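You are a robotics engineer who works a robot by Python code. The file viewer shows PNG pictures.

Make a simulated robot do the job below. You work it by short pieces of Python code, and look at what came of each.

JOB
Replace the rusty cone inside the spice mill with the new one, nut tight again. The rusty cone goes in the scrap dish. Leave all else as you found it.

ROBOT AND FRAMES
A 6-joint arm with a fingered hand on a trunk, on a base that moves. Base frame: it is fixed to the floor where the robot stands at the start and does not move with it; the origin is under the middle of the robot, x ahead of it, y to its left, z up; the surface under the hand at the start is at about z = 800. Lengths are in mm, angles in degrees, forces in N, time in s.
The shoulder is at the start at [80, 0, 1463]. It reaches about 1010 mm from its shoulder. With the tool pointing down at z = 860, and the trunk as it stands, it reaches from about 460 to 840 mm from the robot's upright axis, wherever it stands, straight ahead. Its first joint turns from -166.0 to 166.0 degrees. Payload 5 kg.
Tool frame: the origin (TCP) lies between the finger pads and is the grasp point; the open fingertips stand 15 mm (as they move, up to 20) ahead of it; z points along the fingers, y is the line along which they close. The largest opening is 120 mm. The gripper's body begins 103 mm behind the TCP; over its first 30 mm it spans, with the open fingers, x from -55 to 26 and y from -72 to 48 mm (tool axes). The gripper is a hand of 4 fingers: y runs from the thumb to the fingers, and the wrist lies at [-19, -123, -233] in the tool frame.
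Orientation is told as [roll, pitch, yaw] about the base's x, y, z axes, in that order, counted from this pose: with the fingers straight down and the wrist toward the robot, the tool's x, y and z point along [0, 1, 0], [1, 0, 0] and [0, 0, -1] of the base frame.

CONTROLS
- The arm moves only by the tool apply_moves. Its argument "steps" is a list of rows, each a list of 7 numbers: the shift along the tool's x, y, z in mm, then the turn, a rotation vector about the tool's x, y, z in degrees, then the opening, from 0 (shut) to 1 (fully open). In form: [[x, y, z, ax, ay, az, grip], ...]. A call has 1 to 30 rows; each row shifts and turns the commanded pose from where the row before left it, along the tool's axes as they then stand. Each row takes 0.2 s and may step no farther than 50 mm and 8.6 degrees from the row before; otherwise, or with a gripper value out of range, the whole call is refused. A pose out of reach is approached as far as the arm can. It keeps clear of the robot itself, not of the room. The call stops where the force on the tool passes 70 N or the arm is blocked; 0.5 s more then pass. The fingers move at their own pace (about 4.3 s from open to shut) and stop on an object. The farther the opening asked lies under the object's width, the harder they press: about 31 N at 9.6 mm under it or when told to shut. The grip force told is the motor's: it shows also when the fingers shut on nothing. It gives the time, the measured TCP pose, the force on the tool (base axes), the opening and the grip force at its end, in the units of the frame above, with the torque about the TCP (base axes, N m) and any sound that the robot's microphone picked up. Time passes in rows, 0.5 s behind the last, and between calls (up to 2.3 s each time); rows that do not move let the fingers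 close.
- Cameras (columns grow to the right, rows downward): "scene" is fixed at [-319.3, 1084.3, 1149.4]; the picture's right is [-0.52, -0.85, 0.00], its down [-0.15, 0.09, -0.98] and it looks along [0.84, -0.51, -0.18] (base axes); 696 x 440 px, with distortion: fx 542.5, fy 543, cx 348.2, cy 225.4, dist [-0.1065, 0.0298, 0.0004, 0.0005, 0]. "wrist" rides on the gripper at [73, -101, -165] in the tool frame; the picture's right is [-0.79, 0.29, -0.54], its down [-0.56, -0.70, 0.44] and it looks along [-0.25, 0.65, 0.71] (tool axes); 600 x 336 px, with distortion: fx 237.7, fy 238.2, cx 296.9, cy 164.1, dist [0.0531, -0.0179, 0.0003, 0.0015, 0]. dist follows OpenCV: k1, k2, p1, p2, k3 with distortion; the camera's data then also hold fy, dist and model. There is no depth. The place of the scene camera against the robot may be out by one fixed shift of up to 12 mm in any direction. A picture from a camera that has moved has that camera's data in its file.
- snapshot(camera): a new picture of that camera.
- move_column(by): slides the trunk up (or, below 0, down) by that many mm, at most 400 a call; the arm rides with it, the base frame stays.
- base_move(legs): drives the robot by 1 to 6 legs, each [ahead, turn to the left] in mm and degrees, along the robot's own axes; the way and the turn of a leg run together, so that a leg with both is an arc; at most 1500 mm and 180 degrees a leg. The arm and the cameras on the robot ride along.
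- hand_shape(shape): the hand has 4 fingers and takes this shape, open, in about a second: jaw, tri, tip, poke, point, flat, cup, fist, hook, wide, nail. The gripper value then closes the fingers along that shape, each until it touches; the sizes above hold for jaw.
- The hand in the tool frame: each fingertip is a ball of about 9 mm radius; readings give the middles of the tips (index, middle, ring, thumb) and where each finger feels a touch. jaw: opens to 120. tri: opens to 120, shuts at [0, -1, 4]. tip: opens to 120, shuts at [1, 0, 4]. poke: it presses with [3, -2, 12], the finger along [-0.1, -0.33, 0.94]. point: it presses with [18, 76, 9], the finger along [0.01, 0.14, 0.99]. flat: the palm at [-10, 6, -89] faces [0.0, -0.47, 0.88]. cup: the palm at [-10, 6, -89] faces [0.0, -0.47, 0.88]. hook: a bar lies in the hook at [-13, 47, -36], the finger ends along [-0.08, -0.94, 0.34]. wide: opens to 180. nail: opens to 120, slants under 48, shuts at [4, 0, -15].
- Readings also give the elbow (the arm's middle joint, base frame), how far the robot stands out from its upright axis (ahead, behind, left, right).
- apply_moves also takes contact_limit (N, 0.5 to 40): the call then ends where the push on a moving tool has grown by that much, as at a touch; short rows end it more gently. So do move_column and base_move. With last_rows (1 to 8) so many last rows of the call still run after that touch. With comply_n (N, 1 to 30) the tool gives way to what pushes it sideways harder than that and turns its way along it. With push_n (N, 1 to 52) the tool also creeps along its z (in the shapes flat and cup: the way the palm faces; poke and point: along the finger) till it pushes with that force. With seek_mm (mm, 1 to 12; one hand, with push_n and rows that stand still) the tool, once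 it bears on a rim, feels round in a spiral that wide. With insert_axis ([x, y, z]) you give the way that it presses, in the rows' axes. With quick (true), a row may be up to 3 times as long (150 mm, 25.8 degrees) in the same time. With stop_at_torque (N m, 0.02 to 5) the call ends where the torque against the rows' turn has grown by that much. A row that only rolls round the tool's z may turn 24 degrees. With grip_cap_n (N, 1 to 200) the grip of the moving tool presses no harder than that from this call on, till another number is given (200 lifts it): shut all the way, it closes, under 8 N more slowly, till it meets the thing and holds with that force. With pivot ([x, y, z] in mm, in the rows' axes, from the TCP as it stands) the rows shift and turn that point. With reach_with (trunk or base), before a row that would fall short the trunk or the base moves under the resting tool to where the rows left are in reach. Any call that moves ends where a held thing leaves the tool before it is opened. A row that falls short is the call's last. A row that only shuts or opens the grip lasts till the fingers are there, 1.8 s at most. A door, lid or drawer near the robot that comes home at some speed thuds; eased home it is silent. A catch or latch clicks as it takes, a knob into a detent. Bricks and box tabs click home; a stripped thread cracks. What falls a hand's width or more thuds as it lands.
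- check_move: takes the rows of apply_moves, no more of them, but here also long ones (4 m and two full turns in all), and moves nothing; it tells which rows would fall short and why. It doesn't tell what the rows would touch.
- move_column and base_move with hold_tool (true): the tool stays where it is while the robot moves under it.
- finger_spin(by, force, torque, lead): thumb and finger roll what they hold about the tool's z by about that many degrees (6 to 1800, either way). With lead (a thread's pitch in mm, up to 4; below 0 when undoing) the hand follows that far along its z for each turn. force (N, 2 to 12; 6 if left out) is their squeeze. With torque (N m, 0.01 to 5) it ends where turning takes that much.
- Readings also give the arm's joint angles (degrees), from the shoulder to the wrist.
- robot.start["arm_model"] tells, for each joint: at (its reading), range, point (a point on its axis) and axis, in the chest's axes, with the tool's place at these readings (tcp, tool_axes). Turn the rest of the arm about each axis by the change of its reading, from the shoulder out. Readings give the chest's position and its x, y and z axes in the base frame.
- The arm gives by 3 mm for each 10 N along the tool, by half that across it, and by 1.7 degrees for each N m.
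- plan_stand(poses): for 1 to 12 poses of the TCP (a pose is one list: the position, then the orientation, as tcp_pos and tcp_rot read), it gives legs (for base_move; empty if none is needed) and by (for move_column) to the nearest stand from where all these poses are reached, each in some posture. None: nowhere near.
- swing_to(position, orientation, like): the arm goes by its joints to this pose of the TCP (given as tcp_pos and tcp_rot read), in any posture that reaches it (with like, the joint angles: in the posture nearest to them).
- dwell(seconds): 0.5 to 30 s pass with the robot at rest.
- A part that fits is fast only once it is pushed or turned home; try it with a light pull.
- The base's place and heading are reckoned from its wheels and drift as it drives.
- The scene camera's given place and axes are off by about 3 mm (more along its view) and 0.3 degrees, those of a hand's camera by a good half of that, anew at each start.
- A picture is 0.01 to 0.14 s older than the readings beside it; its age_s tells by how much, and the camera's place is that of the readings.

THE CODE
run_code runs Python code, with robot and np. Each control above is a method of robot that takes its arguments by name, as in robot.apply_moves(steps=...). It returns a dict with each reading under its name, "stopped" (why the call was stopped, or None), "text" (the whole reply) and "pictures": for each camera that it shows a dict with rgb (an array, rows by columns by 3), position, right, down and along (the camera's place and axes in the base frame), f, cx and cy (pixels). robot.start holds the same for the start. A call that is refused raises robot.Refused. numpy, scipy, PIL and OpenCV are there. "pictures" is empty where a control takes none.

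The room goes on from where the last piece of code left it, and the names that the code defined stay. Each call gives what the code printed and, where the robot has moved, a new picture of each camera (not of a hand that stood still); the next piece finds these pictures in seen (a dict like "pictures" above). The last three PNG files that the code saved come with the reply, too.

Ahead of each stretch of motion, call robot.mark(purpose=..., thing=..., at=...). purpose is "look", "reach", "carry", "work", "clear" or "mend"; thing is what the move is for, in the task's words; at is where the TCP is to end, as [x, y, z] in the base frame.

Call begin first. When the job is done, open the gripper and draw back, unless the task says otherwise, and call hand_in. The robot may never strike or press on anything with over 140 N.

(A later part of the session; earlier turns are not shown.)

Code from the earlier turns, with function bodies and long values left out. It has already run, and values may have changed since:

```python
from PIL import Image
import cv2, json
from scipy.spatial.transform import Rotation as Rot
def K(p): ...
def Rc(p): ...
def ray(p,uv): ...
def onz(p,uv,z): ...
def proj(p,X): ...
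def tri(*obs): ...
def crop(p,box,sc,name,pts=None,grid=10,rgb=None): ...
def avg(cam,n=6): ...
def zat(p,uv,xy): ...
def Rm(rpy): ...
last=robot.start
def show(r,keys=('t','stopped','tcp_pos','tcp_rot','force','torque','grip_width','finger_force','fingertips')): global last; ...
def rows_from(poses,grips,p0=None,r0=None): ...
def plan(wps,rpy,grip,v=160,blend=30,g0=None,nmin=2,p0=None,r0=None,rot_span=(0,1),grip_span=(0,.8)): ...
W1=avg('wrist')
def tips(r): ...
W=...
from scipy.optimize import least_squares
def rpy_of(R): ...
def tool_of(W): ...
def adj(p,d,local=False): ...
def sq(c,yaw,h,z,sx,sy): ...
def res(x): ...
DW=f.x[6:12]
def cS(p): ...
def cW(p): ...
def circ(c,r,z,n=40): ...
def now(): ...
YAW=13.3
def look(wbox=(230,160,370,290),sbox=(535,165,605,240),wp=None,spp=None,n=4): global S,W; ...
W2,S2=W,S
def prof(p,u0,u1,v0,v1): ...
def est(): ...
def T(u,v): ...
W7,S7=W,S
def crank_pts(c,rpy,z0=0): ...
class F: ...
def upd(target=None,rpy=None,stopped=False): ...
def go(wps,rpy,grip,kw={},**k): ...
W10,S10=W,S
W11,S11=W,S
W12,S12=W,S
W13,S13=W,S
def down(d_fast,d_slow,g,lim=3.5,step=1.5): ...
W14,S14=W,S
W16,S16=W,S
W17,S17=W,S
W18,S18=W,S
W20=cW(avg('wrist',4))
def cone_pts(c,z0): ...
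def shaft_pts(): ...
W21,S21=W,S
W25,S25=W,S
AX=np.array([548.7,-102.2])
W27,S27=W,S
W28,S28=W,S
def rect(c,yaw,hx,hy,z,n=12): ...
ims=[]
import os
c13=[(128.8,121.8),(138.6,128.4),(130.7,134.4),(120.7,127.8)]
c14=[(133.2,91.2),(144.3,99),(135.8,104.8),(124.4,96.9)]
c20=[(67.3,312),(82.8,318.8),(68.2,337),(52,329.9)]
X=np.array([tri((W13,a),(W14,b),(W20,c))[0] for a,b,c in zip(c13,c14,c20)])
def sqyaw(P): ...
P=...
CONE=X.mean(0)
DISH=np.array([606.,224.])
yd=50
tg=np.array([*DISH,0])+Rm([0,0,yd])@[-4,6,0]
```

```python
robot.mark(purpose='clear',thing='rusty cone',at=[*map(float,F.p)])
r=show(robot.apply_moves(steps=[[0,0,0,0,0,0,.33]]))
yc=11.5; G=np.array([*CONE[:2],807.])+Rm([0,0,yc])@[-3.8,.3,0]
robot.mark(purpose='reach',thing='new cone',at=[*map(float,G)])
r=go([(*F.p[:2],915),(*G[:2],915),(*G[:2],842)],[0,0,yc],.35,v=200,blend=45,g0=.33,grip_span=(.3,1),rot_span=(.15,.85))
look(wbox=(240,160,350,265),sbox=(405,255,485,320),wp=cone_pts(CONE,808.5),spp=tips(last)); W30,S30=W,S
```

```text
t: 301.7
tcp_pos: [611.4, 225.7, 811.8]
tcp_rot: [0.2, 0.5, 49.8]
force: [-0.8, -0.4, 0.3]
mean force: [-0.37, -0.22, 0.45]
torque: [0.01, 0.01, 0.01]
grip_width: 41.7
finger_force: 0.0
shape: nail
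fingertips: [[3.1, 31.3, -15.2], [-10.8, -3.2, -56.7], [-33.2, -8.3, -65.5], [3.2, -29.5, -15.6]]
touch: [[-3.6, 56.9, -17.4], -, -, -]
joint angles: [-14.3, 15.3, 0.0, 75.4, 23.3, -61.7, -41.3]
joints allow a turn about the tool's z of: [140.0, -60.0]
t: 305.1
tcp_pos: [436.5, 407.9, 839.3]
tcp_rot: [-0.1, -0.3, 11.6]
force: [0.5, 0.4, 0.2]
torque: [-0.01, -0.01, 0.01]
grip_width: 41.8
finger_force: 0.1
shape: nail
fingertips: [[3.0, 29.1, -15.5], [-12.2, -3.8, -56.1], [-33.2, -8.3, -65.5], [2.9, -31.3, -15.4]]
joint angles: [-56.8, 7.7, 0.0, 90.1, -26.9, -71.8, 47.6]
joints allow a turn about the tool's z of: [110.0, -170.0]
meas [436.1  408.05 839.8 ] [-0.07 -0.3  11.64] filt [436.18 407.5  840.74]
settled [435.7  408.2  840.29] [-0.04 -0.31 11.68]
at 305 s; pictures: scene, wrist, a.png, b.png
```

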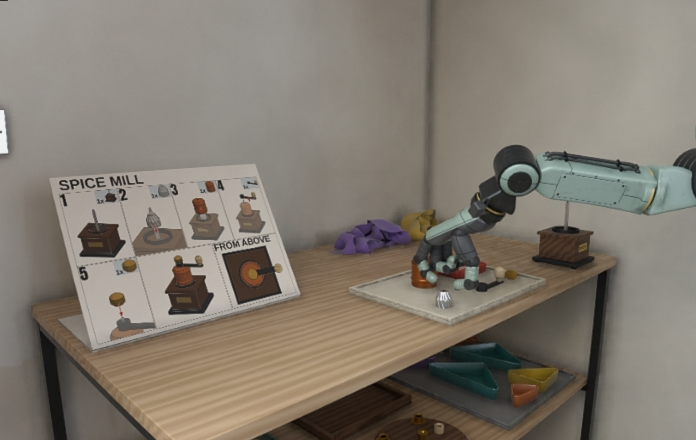

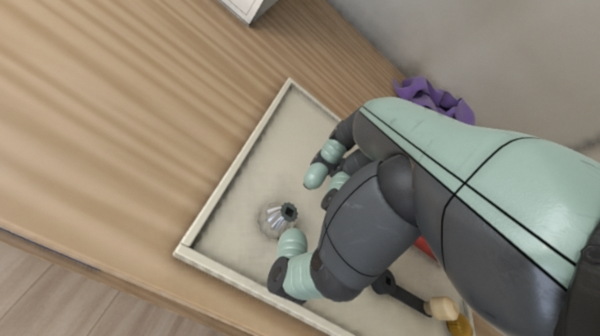

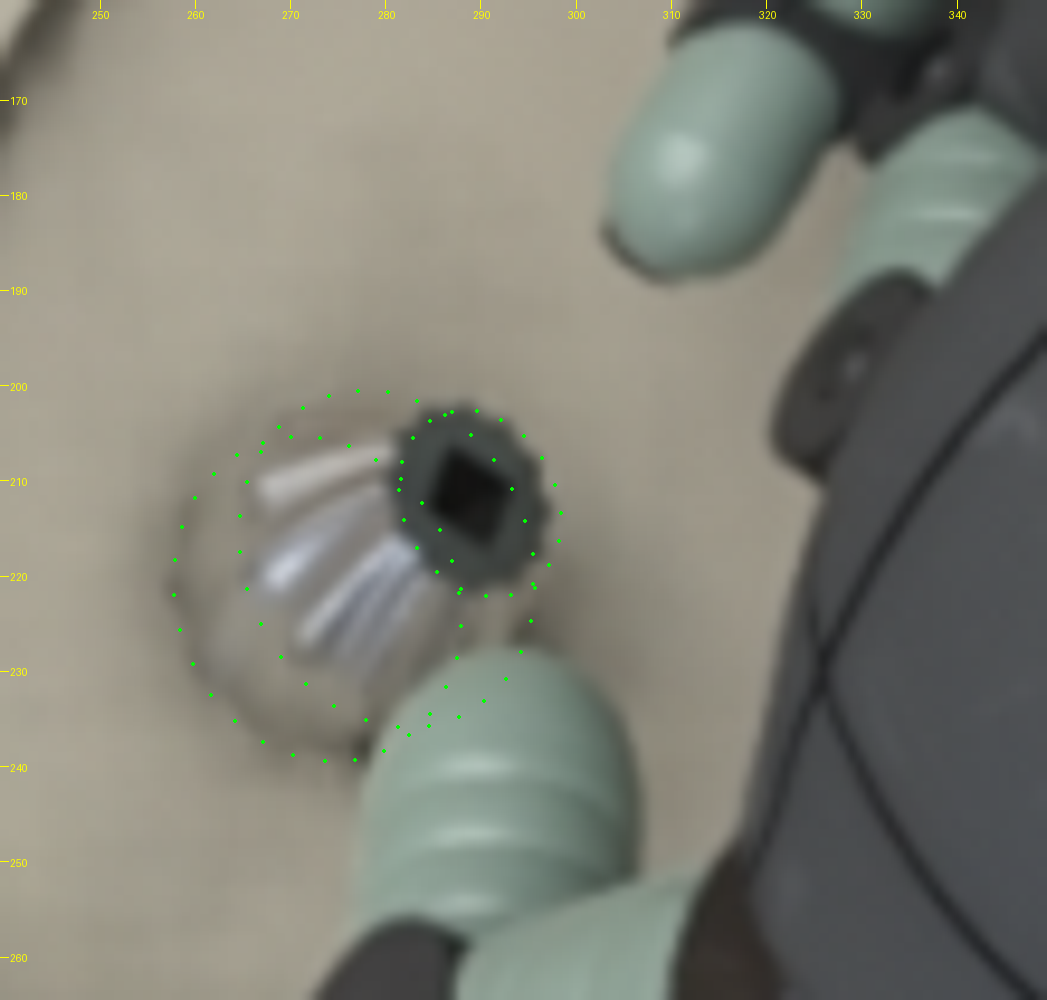

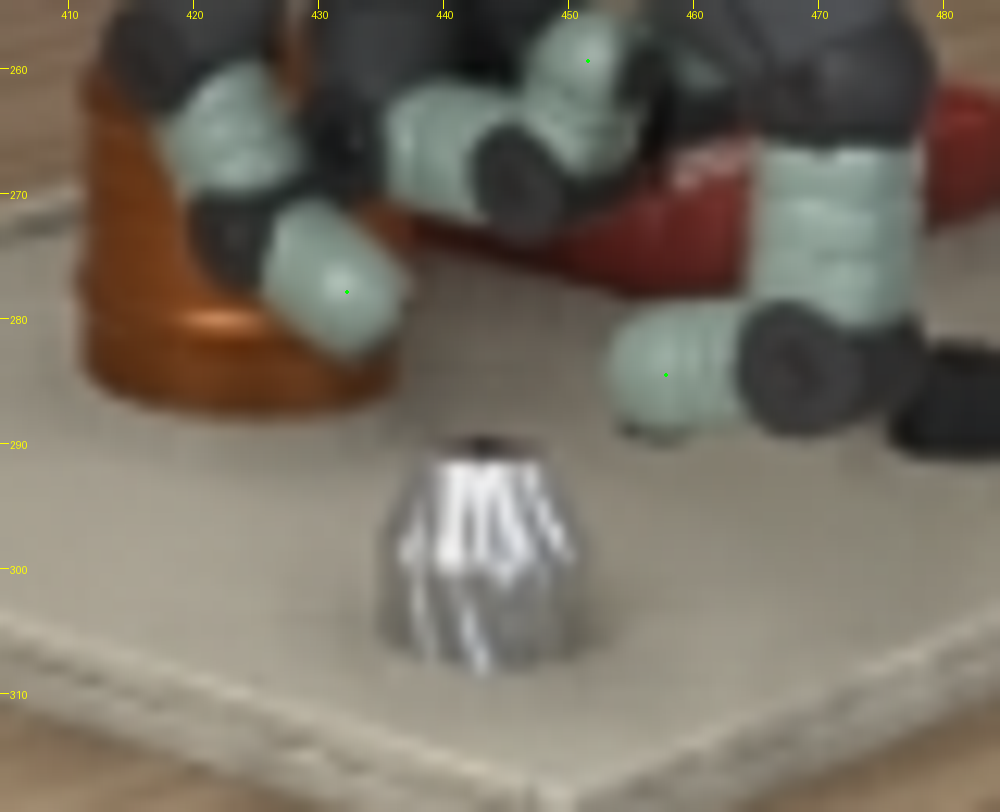

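```python
r=go([G+[0.3,0,0]],[0,0,yc],.31,v=70,kw=dict(contact_limit=4))
r=show(robot.apply_moves(steps=[[0,0,0,0,0,0,0]]*5,grip_cap_n=12))
upd(F.p,F.r)
look(wbox=(240,160,350,265),sbox=(405,255,485,320),spp=tips(last)); W31,S31=W,S
```

```text
t: 306.8
tcp_pos: [437.4, 406.1, 806.0]
tcp_rot: [-0.1, -0.2, 11.6]
force: [-0.6, 0.4, -0.1]
torque: [-0.02, -0.01, 0.01]
grip_width: 37.0
finger_force: 0.0
shape: nail
fingertips: [[2.9, 27.3, -15.4], [-12.2, -3.8, -56.1], [-33.6, -8.1, -65.0], [2.9, -29.0, -16.4]]
joint angles: [-56.6, 7.8, 0.0, 84.4, -27.8, -66.6, 50.3]
joints allow a turn about the tool's z of: [90.0, -150.0]
meas [436.5  406.24 805.68] [-0.09 -0.26 11.62] filt [436.53 406.68 806.37]
t: 308.7
tcp_pos: [437.3, 406.0, 806.1]
tcp_rot: [-0.1, -0.3, 11.7]
force: [-0.7, 0.2, -0.9]
mean force: [-0.17, 0.07, 0.09]
torque: [0.02, 0.03, 0.02]
grip_width: 25.0
finger_force: 11.7
shape: nail
fingertips: [[3.8, 21.0, -15.0], [-11.5, -4.5, -67.8], [-32.6, -6.9, -76.3], [3.6, -22.9, -17.6]]
touch: [[5.0, 14.7, -14.7], -, -, [4.8, -15.8, -16.1]]
joint angles: [-56.6, 7.8, 0.0, 84.4, -27.8, -66.6, 50.3]
joints allow a turn about the tool's z of: [90.0, -150.0]
meas [436.39 406.15 805.74] [-0.08 -0.32 11.68] filt [436.47 406.45 806.09]
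settled [435.48 406.31 805.38] [-0.06 -0.34 11.66]
at 309 s; pictures: scene, wrist, a.png, b.png
```

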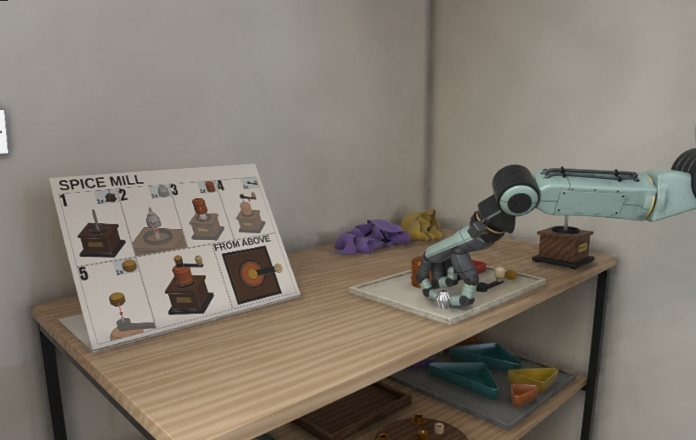

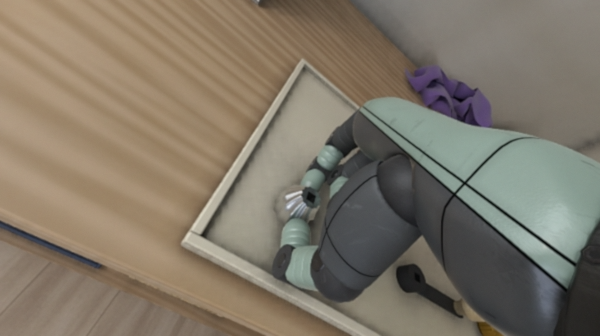

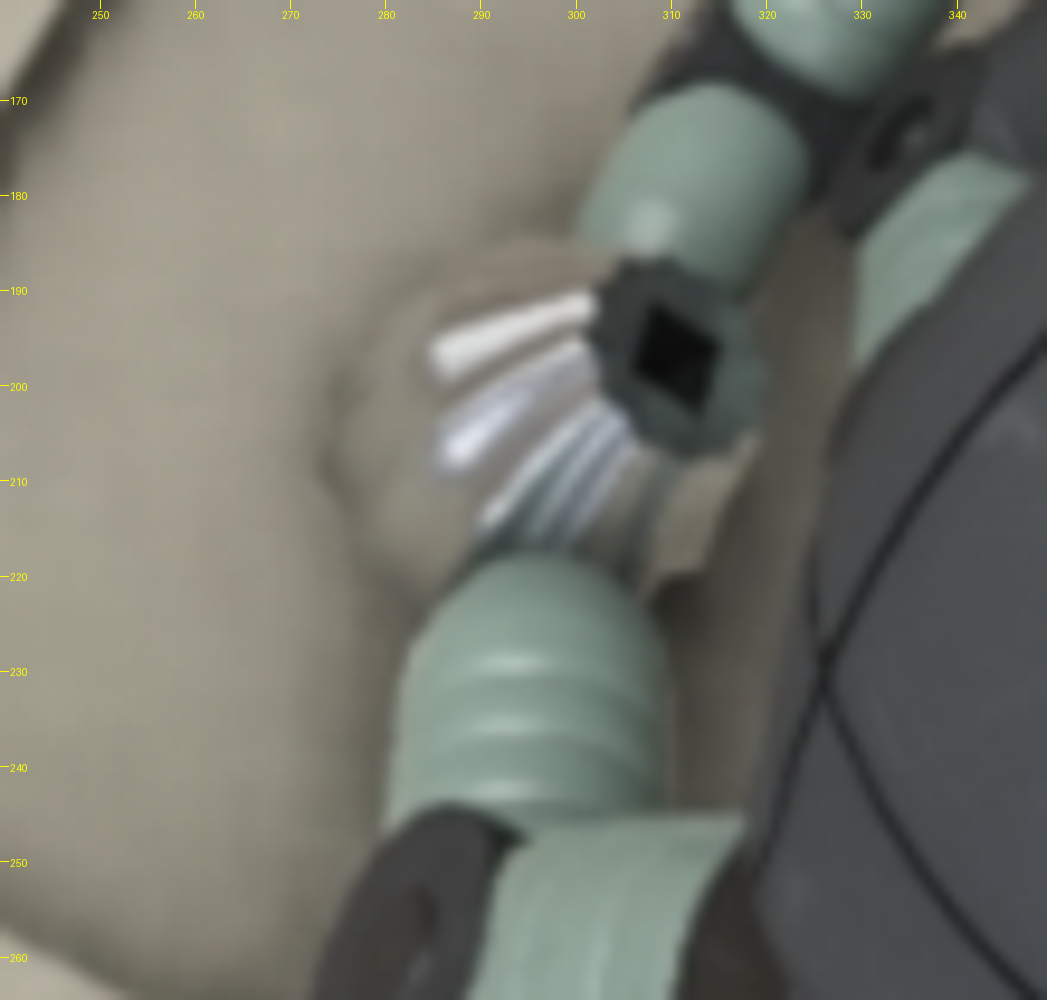

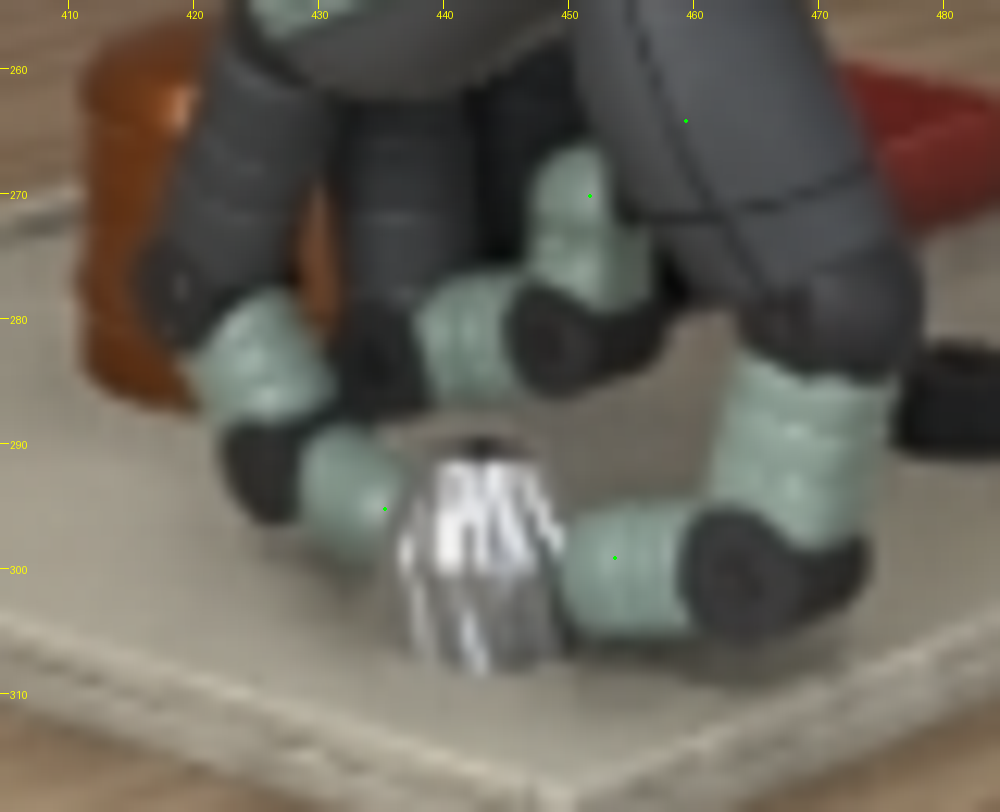

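```python
CG=F.p.copy()
robot.mark(purpose='carry',thing='new cone',at=[549.7,-105.3,881])
r=go([(*F.p[:2],985),(549.6,-105.3,1003),(549.6,-105.3,967)],[0,0,YAW],0,v=200,blend=100,rot_span=(.1,.9))
look(wbox=(240,160,350,265),sbox=(540,170,600,240),spp=tips(last)); W32,S32=W,S
```

```text
t: 314.2
tcp_pos: [549.3, -106.1, 967.1]
tcp_rot: [-0.2, 0.3, 13.1]
force: [0.8, 0.5, -1.6]
torque: [-0.01, 0.02, 0.0]
grip_width: 24.9
finger_force: 11.9
shape: nail
fingertips: [[3.8, 21.0, -15.0], [-11.3, -1.6, -68.9], [-32.5, -4.9, -78.3], [3.6, -22.9, -17.6]]
touch: [[4.5, 15.2, -15.2], -, -, [4.8, -16.1, -15.5]]
joint angles: [23.1, 5.0, 0.0, 115.5, 20.6, -89.4, -30.7]
joints allow a turn about the tool's z of: [100.0, -60.0]
meas [ 550.07 -105.67  965.89] [-0.1   0.27 13.09] filt [ 549.81 -105.46  966.51]
settled [ 550.84 -105.24  964.68] [-0.01  0.25 13.09]
at 314 s; pictures: scene, wrist, a.png, b.png
```

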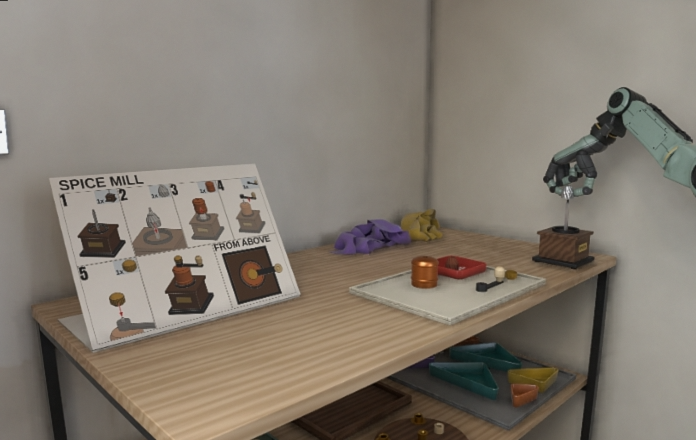

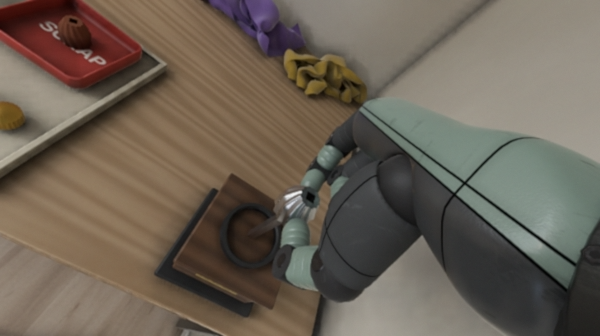

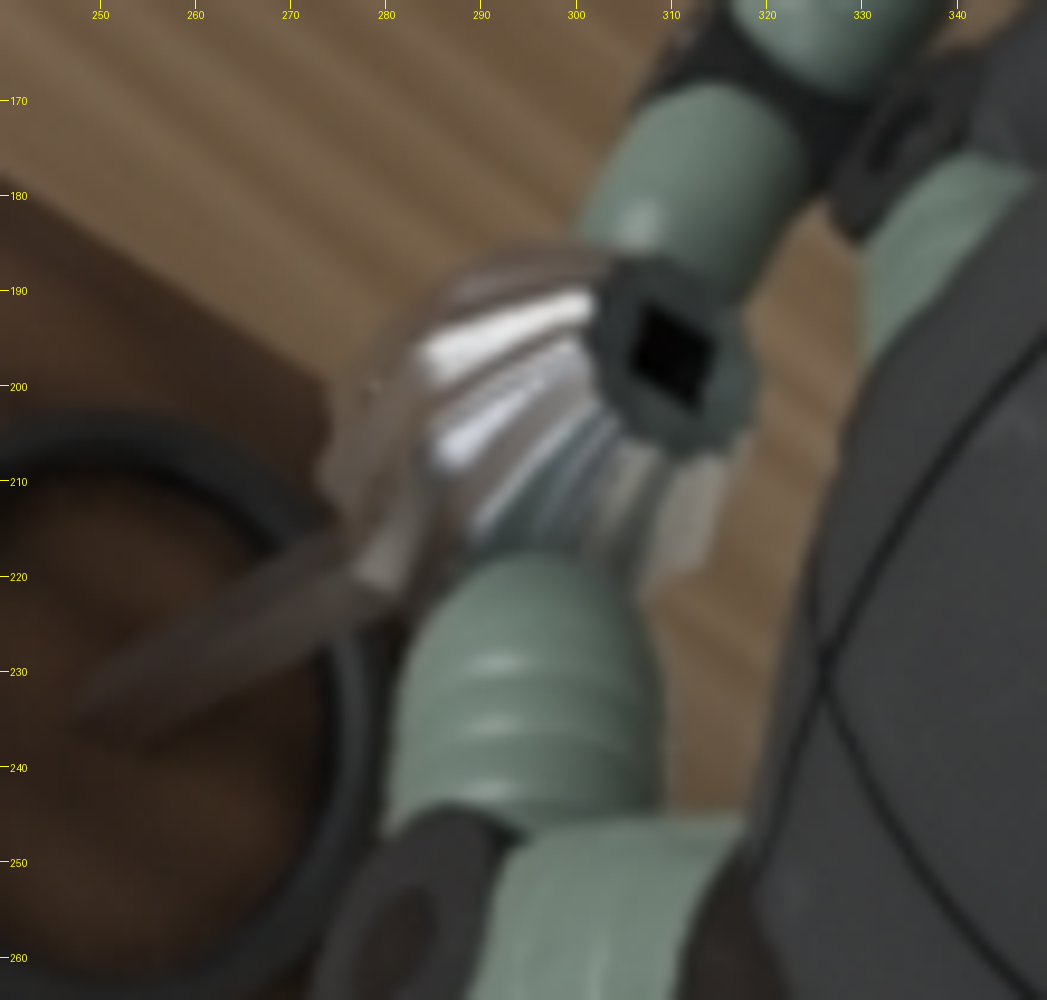

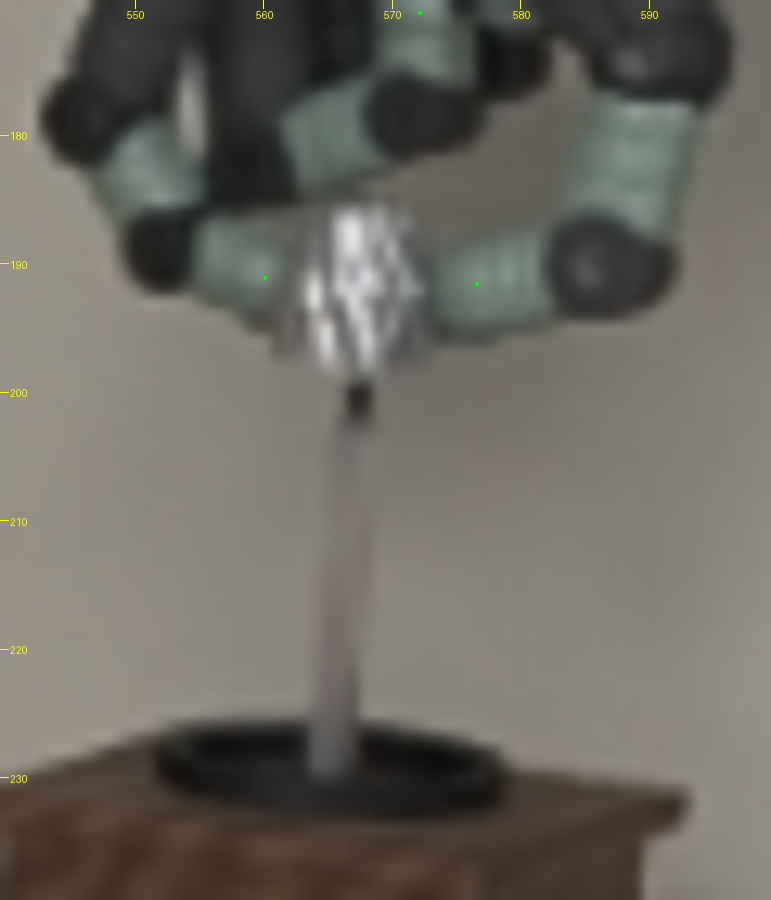

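```python
from scipy.ndimage import map_coordinates, gaussian_filter
def lum(p): return p['rgb'].astype(float)@[.4,.45,.15]
def shift(p,d,rv=(0,0,0)):
    q=dict(p); q['position']=p['position']+np.array(d); R=Rc(p)@Rot.from_rotvec(rv,degrees=True).as_matrix().T; q['right'],q['down'],q['along']=R; return q
def ortho(p,z=880.3,h=65,s=6,yaw=None):
    a=np.radians(YAW if yaw is None else yaw); g=np.arange(-h,h,1/s); V,U=np.meshgrid(-g,-g)
    X=np.c_[AX[0]+U.ravel()*np.cos(a)-V.ravel()*np.sin(a),AX[1]+U.ravel()*np.sin(a)+V.ravel()*np.cos(a),np.full(U.size,z)]
    uv=proj(p,X).reshape(*U.shape,2).astype(np.float32)
    return cv2.remap(p['rgb'],uv[...,0],uv[...,1],cv2.INTER_CUBIC)
ims=[ortho(w,s=3.5) for w in (W27,W28,W32,W21,W17,W16)]
im=np.vstack([np.hstack(ims[:3]),np.hstack(ims[3:])]); Image.fromarray(np.clip(im*1.6,0,255).astype(np.uint8)).save('a.png')
```

```text
at 314 s; pictures: a.png
```

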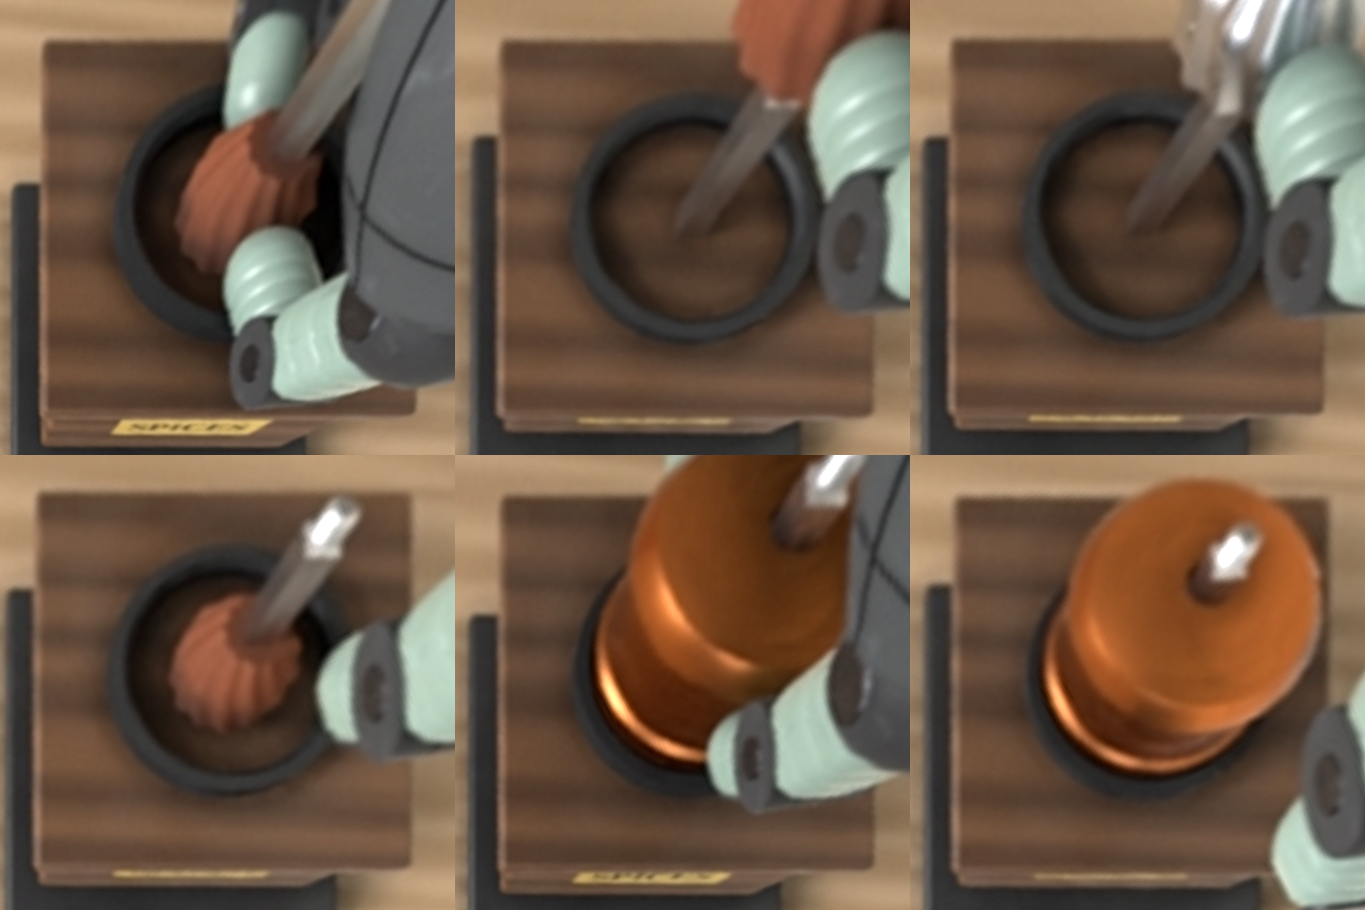

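```python
def M(u,v,z):
    a=np.radians(YAW); u,v,z=np.broadcast_arrays(u,v,z); return np.c_[AX[0]+u*np.cos(a)-v*np.sin(a),AX[1]+u*np.sin(a)+v*np.cos(a),z]
def toM(X):
    a=np.radians(YAW); d=np.array(X)[...,:2]-AX; return np.stack([d[...,0]*np.cos(a)+d[...,1]*np.sin(a),-d[...,0]*np.sin(a)+d[...,1]*np.cos(a)],-1)
ZT=880.3
def edges(g):
    h,t,hb,zb0,zb1=g
    return [('far',M(h,48,ZT),M(h,12,ZT),M(h+1,30,ZT)-M(h,30,ZT),1),
     ('right',M(-49,-h,ZT),M(-40,-h,ZT),M(0,-1,0)-M(0,0,0),1),
     ('nearb',M(-h,-40,ZT-t),M(-h,-49,ZT-t),M(-1,0,0)-M(0,0,0),1),
     ('leftb',M(-45,h,ZT-t),M(-3,h,ZT-t),M(0,1,0)-M(0,0,0),-1),
     ('bleft',M(-45,hb,zb0),M(45,hb,zb0),M(0,1,0)-M(0,0,0),1),
     ('bnear',M(-hb,45,zb0),M(-hb,-45,zb0),M(-1,0,0)-M(0,0,0),1),
     ('bright',M(-53,-hb,zb1),M(-45,-hb,zb1),M(0,-1,0)-M(0,0,0),1)]
def detect(p,g,rng=2.6):
    L=gaussian_filter(lum(p),.5); out=[]
    for i,(n,A,B,N,sg) in enumerate(edges(g)):
        k=max(3,int(np.linalg.norm(B-A)/2.5)); X=A+(B-A)*np.linspace(0,1,k)[:,None]
        uv=proj(p,X); d=uv[-1]-uv[0]; nn=np.array([-d[1],d[0]])/np.linalg.norm(d)
        if nn@(proj(p,X+N)-uv).mean(0)<0: nn=-nn
        s=np.arange(-rng,rng+.01,.05)
        for j,q in enumerate(uv):
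            if q[1]>331: continue
            f=lambda s: map_coordinates(L,[q[1]+s*nn[1],q[0]+s*nn[0]],order=3)
            gr=sg*(f(s+.5)-f(s-.5)); m=gr.argmax()
            if 3<m<len(s)-4 and gr[m]>5: out.append((i,j/(k-1),q+s[m]*nn,nn))
    return out
def eres(p,g,det):
    E=edges(g); X=np.vstack([E[i][1]+(E[i][2]-E[i][1])*t for i,t,_,_ in det])
    return ((proj(p,X)-np.array([d[2] for d in det]))*np.array([d[3] for d in det])).sum(1)
g=np.array([53.2,5,58,804,812.]); Ws=[W27,W28,W32,W21,W17,W16,W18,W12,W11,W2,W25,W10]; ds=np.zeros((len(Ws),6))
for it in range(2):
    dets=[detect(shift(w,d[:3],d[3:]),g,3 if it==0 else 1.8) for w,d in zip(Ws,ds)]
    def res(x):
        g=x[:5];D=x[5:].reshape(-1,6)
        return np.concatenate([eres(shift(w,d[:3],d[3:]),g,de)/.3 for w,d,de in zip(Ws,D,dets)]+[(D/[.8,.8,.8,.05,.05,.05]).ravel(),(g-[53.2,5,58,804,812])/3])
    f=least_squares(res,np.r_[g,ds.ravel()],loss='soft_l1',f_scale=1.5); g=f.x[:5]; ds=f.x[5:].reshape(-1,6)
print(g);print(ds)
for w,d,de in zip(Ws,ds,dets):
    e=eres(shift(w,d[:3],d[3:]),g,de); ii=np.array([x[0] for x in de]); print([ (int((ii==i).sum()),round(float(np.median(e[ii==i])),2) if (ii==i).any() else None) for i in range(7)])
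GM=g
crop(W32,(145,160,305,330),6,'a.png',pts=[d[2] for d in dets[2]])
crop(W27,(160,125,340,330),5,'b.png',pts=[d[2] for d in dets[0]])
```

```text
[ 54.01  -2.58  59.03 809.32 815.17]
[[ 0.12  0.04  0.59 -0.04  0.02  0.02]
 [ 0.27  0.55  0.12  0.02 -0.    0.03]
 [-0.28 -0.43  0.67 -0.03 -0.01 -0.  ]
 [ 0.3  -1.79 -0.74 -0.02 -0.02 -0.  ]
 [-0.24  0.79  0.68  0.02  0.    0.02]
 [ 0.78  0.47 -0.15  0.04 -0.01  0.02]
 [ 0.35 -0.92 -0.74  0.08 -0.02 -0.02]
 [ 0.27 -0.06 -0.04  0.03 -0.01  0.03]
 [-0.13  0.31  1.46 -0.01 -0.03 -0.1 ]
 [ 0.17 -0.63 -0.1   0.01 -0.    0.  ]
 [-0.46  0.07 -0.33 -0.02  0.03  0.05]
 [-0.31 -0.46  0.14  0.01 -0.02 -0.03]]
[(14, -0.0), (1, -0.54), (3, -0.24), (16, 0.02), (36, 0.02), (36, 0.05), (3, 0.21)]
[(14, 0.01), (3, 0.04), (3, -0.19), (16, -0.01), (24, 0.02), (36, -0.01), (3, 0.01)]
[(14, 0.07), (3, -0.0), (3, 0.1), (16, 0.05), (27, -0.03), (36, -0.01), (3, -0.18)]
[(14, 0.02), (3, -0.1), (3, 0.1), (16, 0.02), (28, -0.06), (36, -0.02), (3, -0.13)]
[(14, 0.06), (3, -0.24), (3, 0.0), (16, -0.02), (35, 0.03), (36, -0.02), (3, -0.03)]
[(14, 0.03), (0, None), (0, None), (16, -0.03), (28, -0.01), (36, -0.02), (3, -0.22)]
[(14, -0.03), (3, -0.07), (3, 0.36), (16, -0.12), (33, -0.02), (36, -0.03), (3, 0.06)]
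[(14, 0.01), (3, -0.06), (3, 0.14), (16, -0.05), (26, 0.02), (36, -0.01), (3, -0.03)]
[(14, -0.02), (3, 0.26), (3, 0.36), (16, 0.07), (36, -0.09), (36, -0.04), (3, 0.11)]
[(14, 0.04), (3, -0.06), (3, -0.03), (16, -0.03), (25, 0.02), (36, -0.01), (3, -0.15)]
[(14, 0.01), (2, -0.12), (3, -0.27), (16, -0.01), (31, 0.05), (36, -0.0), (3, 0.0)]
[(14, -0.06), (3, 0.21), (3, 0.23), (16, -0.0), (36, -0.05), (36, -0.03), (3, 0.1)]
at 314 s; pictures: a.png, b.png
```

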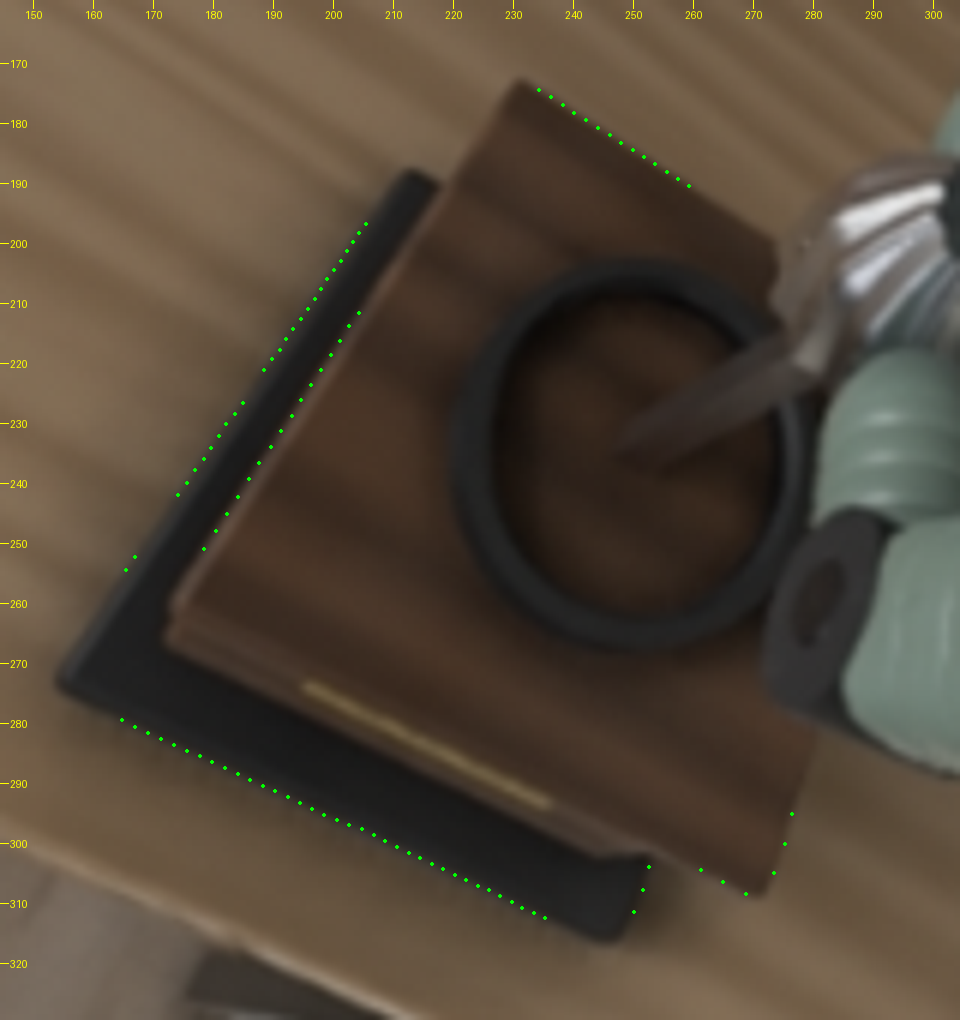

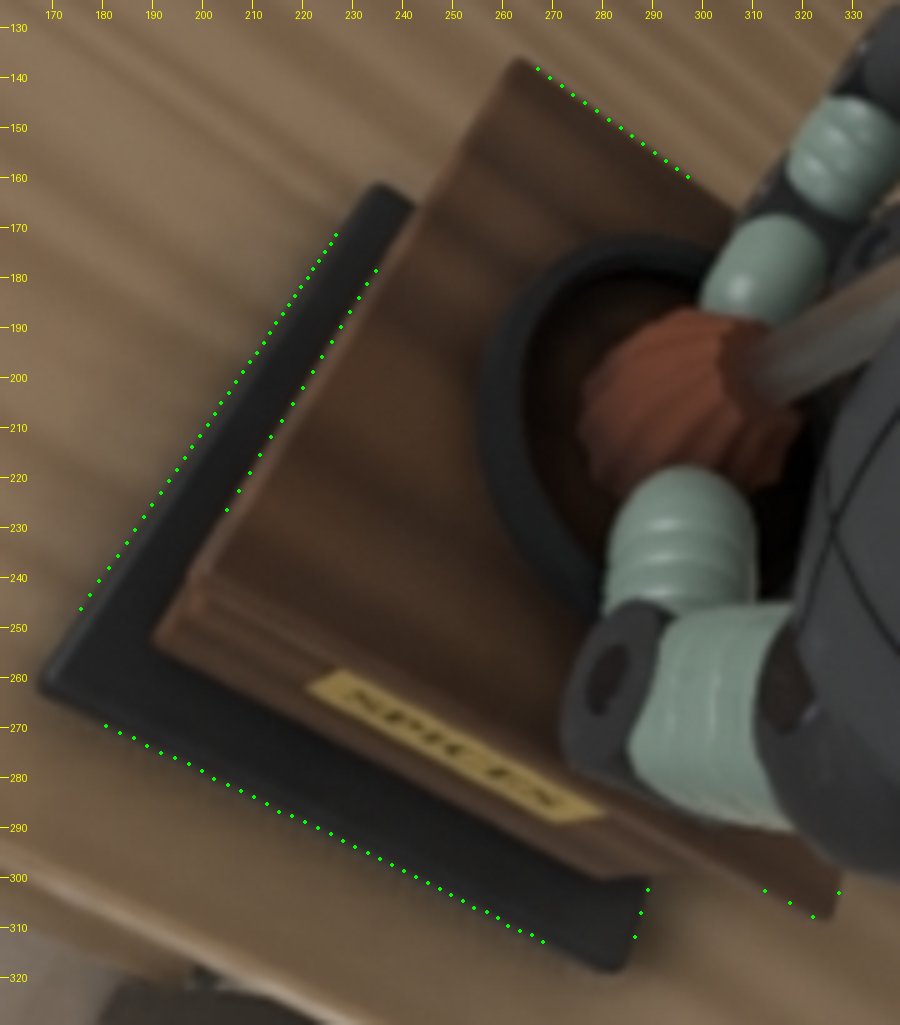

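```python
def fixW(w,verbose=True):
    d=np.zeros(6)
    for it in range(2):
        de=detect(shift(w,d[:3],d[3:]),GM,3 if it==0 else 1.8)
        d=least_squares(lambda d:np.r_[eres(shift(w,d[:3],d[3:]),GM,de)/.3,d/[.8,.8,.8,.05,.05,.05]],d,loss='soft_l1',f_scale=1.5).x
    return shift(w,d[:3],d[3:])
def unadj(w): return adj(w,-DW,True)
def tcpW(w):
    p,R=tool_of(unadj(w)); return p,rpy_of(R)
for w,uv in((W21,(286.6,216.8)),(W25,(308.8,202)),(W16,(273.4,224.3)),(W10,(283.8,217.7)),(W11,(295.8,208.8))):
    print('tip',onz(fixW(w),uv,963.3))
def darkc(p,box,frac=.5):
    L=lum(p)[box[1]:box[3],box[0]:box[2]]; B=cv2.resize(L,None,fx=10,fy=10,interpolation=cv2.INTER_CUBIC)
    bg=np.median(np.r_[B[0],B[-1],B[:,0],B[:,-1]]); m=(B<B.min()+(bg-B.min())*frac).astype(np.uint8)
    n,lab=cv2.connectedComponents(m); k=lab.ravel()[B.argmin()]; cs,_=cv2.findContours((lab==k).astype(np.uint8),cv2.RETR_EXTERNAL,cv2.CHAIN_APPROX_NONE)
    return (cs[0][:,0]+.5)/10-.5+box[:2]
def hole(p,box,z,frac=.5):
    c=darkc(p,box,frac); X=np.array([onz(p,u,z)[:2] for u in c[::3]]); c0=X.mean(0)
    def rs(x):
        a=np.radians(x[2]); d=X-x[:2]; return np.maximum(abs(d[:,0]*np.cos(a)+d[:,1]*np.sin(a)),abs(-d[:,0]*np.sin(a)+d[:,1]*np.cos(a)))-x[3]/2
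    return least_squares(rs,[*c0,13,7.4]).x
w27,w28,w32=fixW(W27),fixW(W28),fixW(W32)
print(tcpW(w27),tcpW(w28),tcpW(w32))
print('rusty seated',onz(w27,(311.2,198.7),911))
print('rusty lifted',hole(w28,(304,191,318,207),tcpW(w28)[0][2]+911-tcpW(w27)[0][2],.7))
print('new at grasp',hole(W31,(303,189,317,205),838.9,.6))
print('new now',hole(w32,(303,189,317,205),tcpW(w32)[0][2]+32.8,.6))
# height from the scene camera
def sshift(Sa,Sb,box):
    A=lum(Sa)[box[1]:box[3],box[0]:box[2]]; B=lum(Sb); v,u=np.mgrid[box[1]:box[3],box[0]:box[2]]
    rr=cv2.matchTemplate(B[box[1]-60:box[3]+60,box[0]-10:box[2]+10].astype(np.float32),A.astype(np.float32),cv2.TM_CCOEFF_NORMED); j,i=np.unravel_index(rr.argmax(),rr.shape)
    return least_squares(lambda x:(map_coordinates(B,[v+x[1],u+x[0]],order=3)*x[2]-A).ravel(),[i-10+.01,j-60+.01,1]).x
print(sshift(S28,S32,(574,176,596,194)),sshift(S28,S32,(541,172,559,193)))
```

```text
tip [ 548.84 -102.49  963.3 ]
tip [ 548.98 -102.44  963.3 ]
tip [ 549.34 -102.43  963.3 ]
tip [ 549.37 -102.56  963.3 ]
tip [ 549.48 -102.31  963.3 ]
(array([ 550.29, -105.17,  880.63]), array([ 0.07, -0.07, 13.44])) (array([ 549.66, -104.55,  972.84]), array([ 0.28,  0.11, 13.29])) (array([ 550.57, -105.76,  965.42]), array([-0.03,  0.25, 13.09]))
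rusty seated [ 549.54 -101.67  911.  ]
rusty lifted [ 548.77 -100.89   14.96    7.04]
new at grasp [432.76 412.22  13.46   7.27]
new now [548.45 -99.73  15.57   6.93]
[-0.3   2.47  1.01] [-0.02  2.54  1.  ]
at 314 s; pictures: none, as the robot has not moved
```

```python
SH=np.array([549.3,-102.2])
def rel(vs,g,**kw):
    R=Rm(F.r); r=show(robot.apply_moves(steps=[[*map(float,R.T@np.array(v,float)),0,0,0,g] for v in vs],**kw)); upd(F.p+np.sum(vs,0),F.r,bool(r['stopped'])); return r
r=rel([(0,-1.2,0),(0,-.9,-.3),(0,0,-.7)]+[(0,0,-1.5)]*14,0,contact_limit=3.5)
look(wbox=(240,160,350,265),sbox=(540,170,600,240)); W33,S33=W,S
w=fixW(W); print(tcpW(w),hole(w,(303,189,317,205),tcpW(w)[0][2]+32.0,.6))
```

```text
t: 317.9
tcp_pos: [551.4, -108.9, 946.5]
tcp_rot: [-0.3, 0.2, 13.1]
force: [1.5, 1.6, 0.6]
torque: [0.02, -0.01, -0.04]
grip_width: 24.9
finger_force: 11.9
shape: nail
fingertips: [[3.8, 21.0, -15.0], [-11.3, -1.6, -68.9], [-33.3, -3.4, -78.1], [3.6, -22.9, -17.6]]
touch: [[5.5, 15.7, -14.0], -, -, [5.0, -14.9, -16.7]]
joint angles: [23.5, 4.0, 0.0, 113.0, 20.8, -86.2, -32.2]
joints allow a turn about the tool's z of: [110.0, -60.0]
meas [ 550.81 -108.76  945.5 ] [-0.21  0.17 13.1 ] filt [ 550.25 -108.09  944.94]
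settled [ 550.22 -108.63  944.5 ] [-0.11  0.14 13.1 ]
(array([ 550.54, -108.25,  944.87]), array([-0.13,  0.13, 13.11])) [ 549.25 -102.76   15.07    7.2 ]
at 318 s; pictures: scene, wrist, a.png, b.png
```

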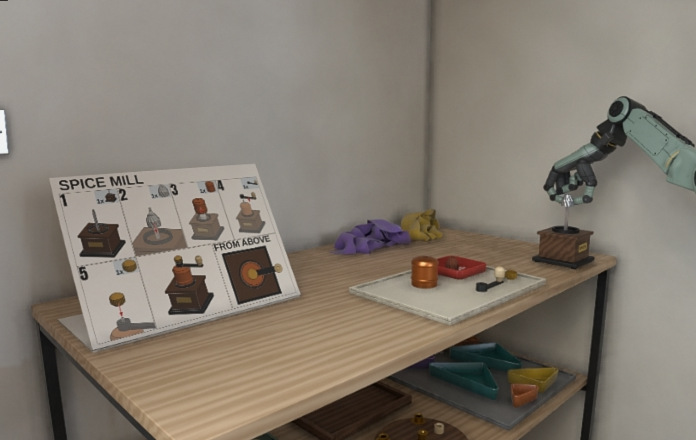

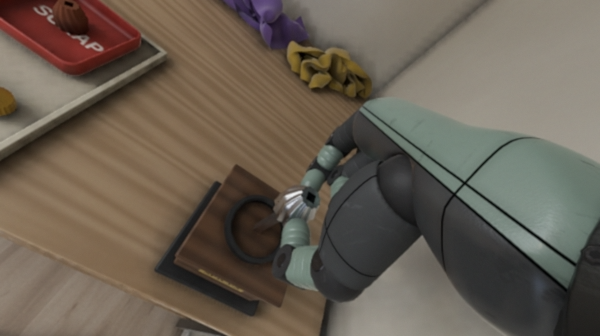

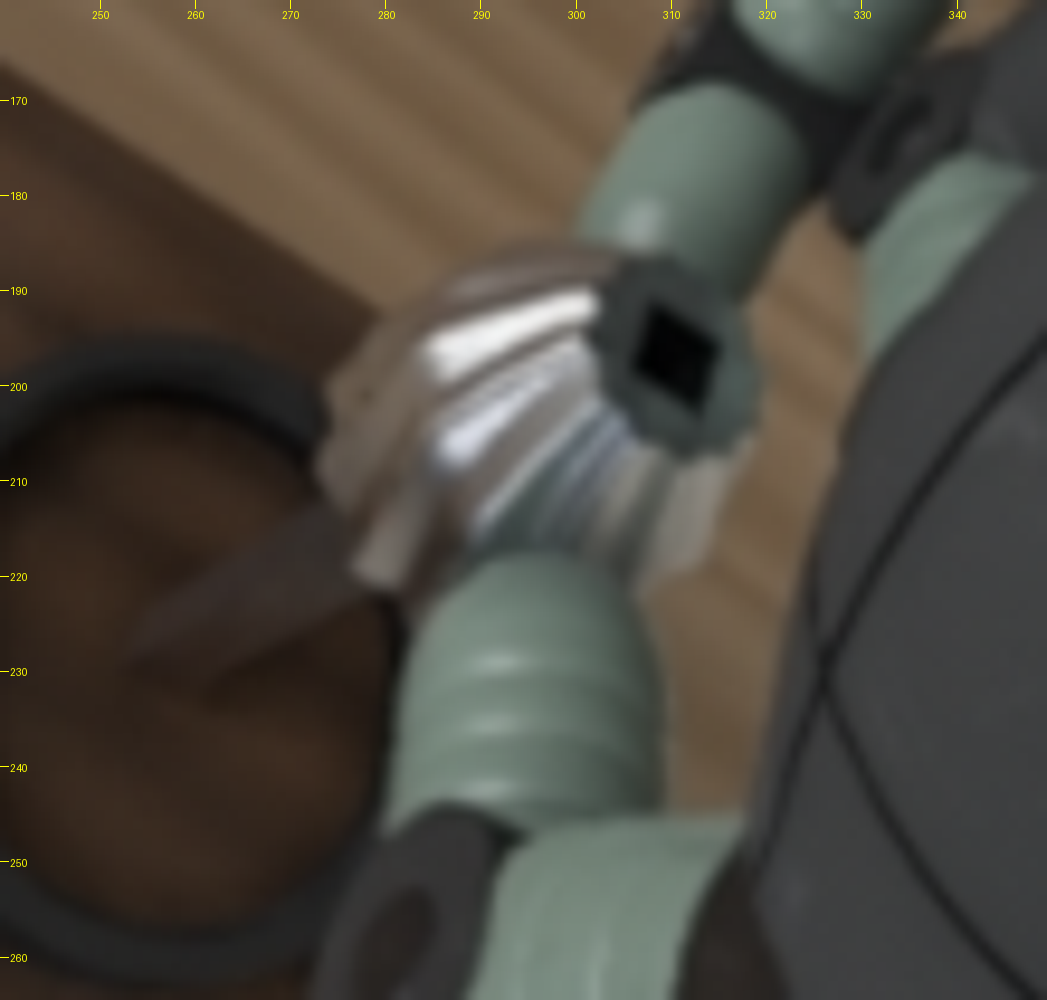

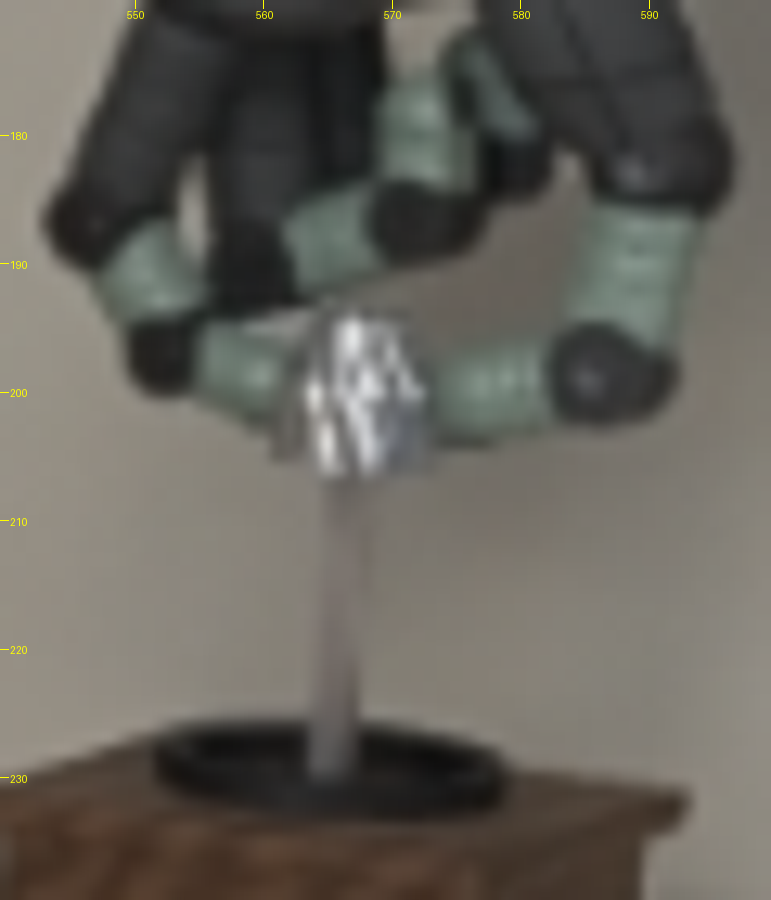

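```python
r=rel([(.2,.5,-3)]+[(0,0,-5)]*11+[(0,0,-1.5)]*8,0,contact_limit=5)
look(wbox=(240,160,350,265),sbox=(540,190,595,245)); W34,S34=W,S
```

```text
t: 322.3
tcp_pos: [549.7, -108.1, 880.3]
tcp_rot: [-0.1, 0.1, 13.1]
force: [0.5, -0.5, 0.7]
torque: [-0.01, -0.05, -0.01]
grip_width: 24.5
finger_force: 11.8
shape: nail
fingertips: [[3.8, 21.0, -15.0], [-11.3, -1.6, -68.9], [-33.3, -3.4, -78.1], [3.6, -22.9, -17.6]]
touch: [[5.5, 16.3, -13.3], -, -, [5.4, -16.7, -16.1]]
joint angles: [23.4, 1.6, 0.0, 104.5, 21.5, -75.9, -36.2]
joints allow a turn about the tool's z of: [130.0, -80.0]
stopped in row 19: the force on the tool changed by as much as was asked; the commanded pose now lies on the row's line, as far along as the tool got
meas [ 550.83 -107.74  880.07] [-0.07  0.08 13.08] filt [ 550.64 -107.67  880.06]
settled [ 551.96 -107.38  879.85] [-0.05  0.06 13.06]
at 322 s; pictures: scene, wrist, a.png, b.png
```

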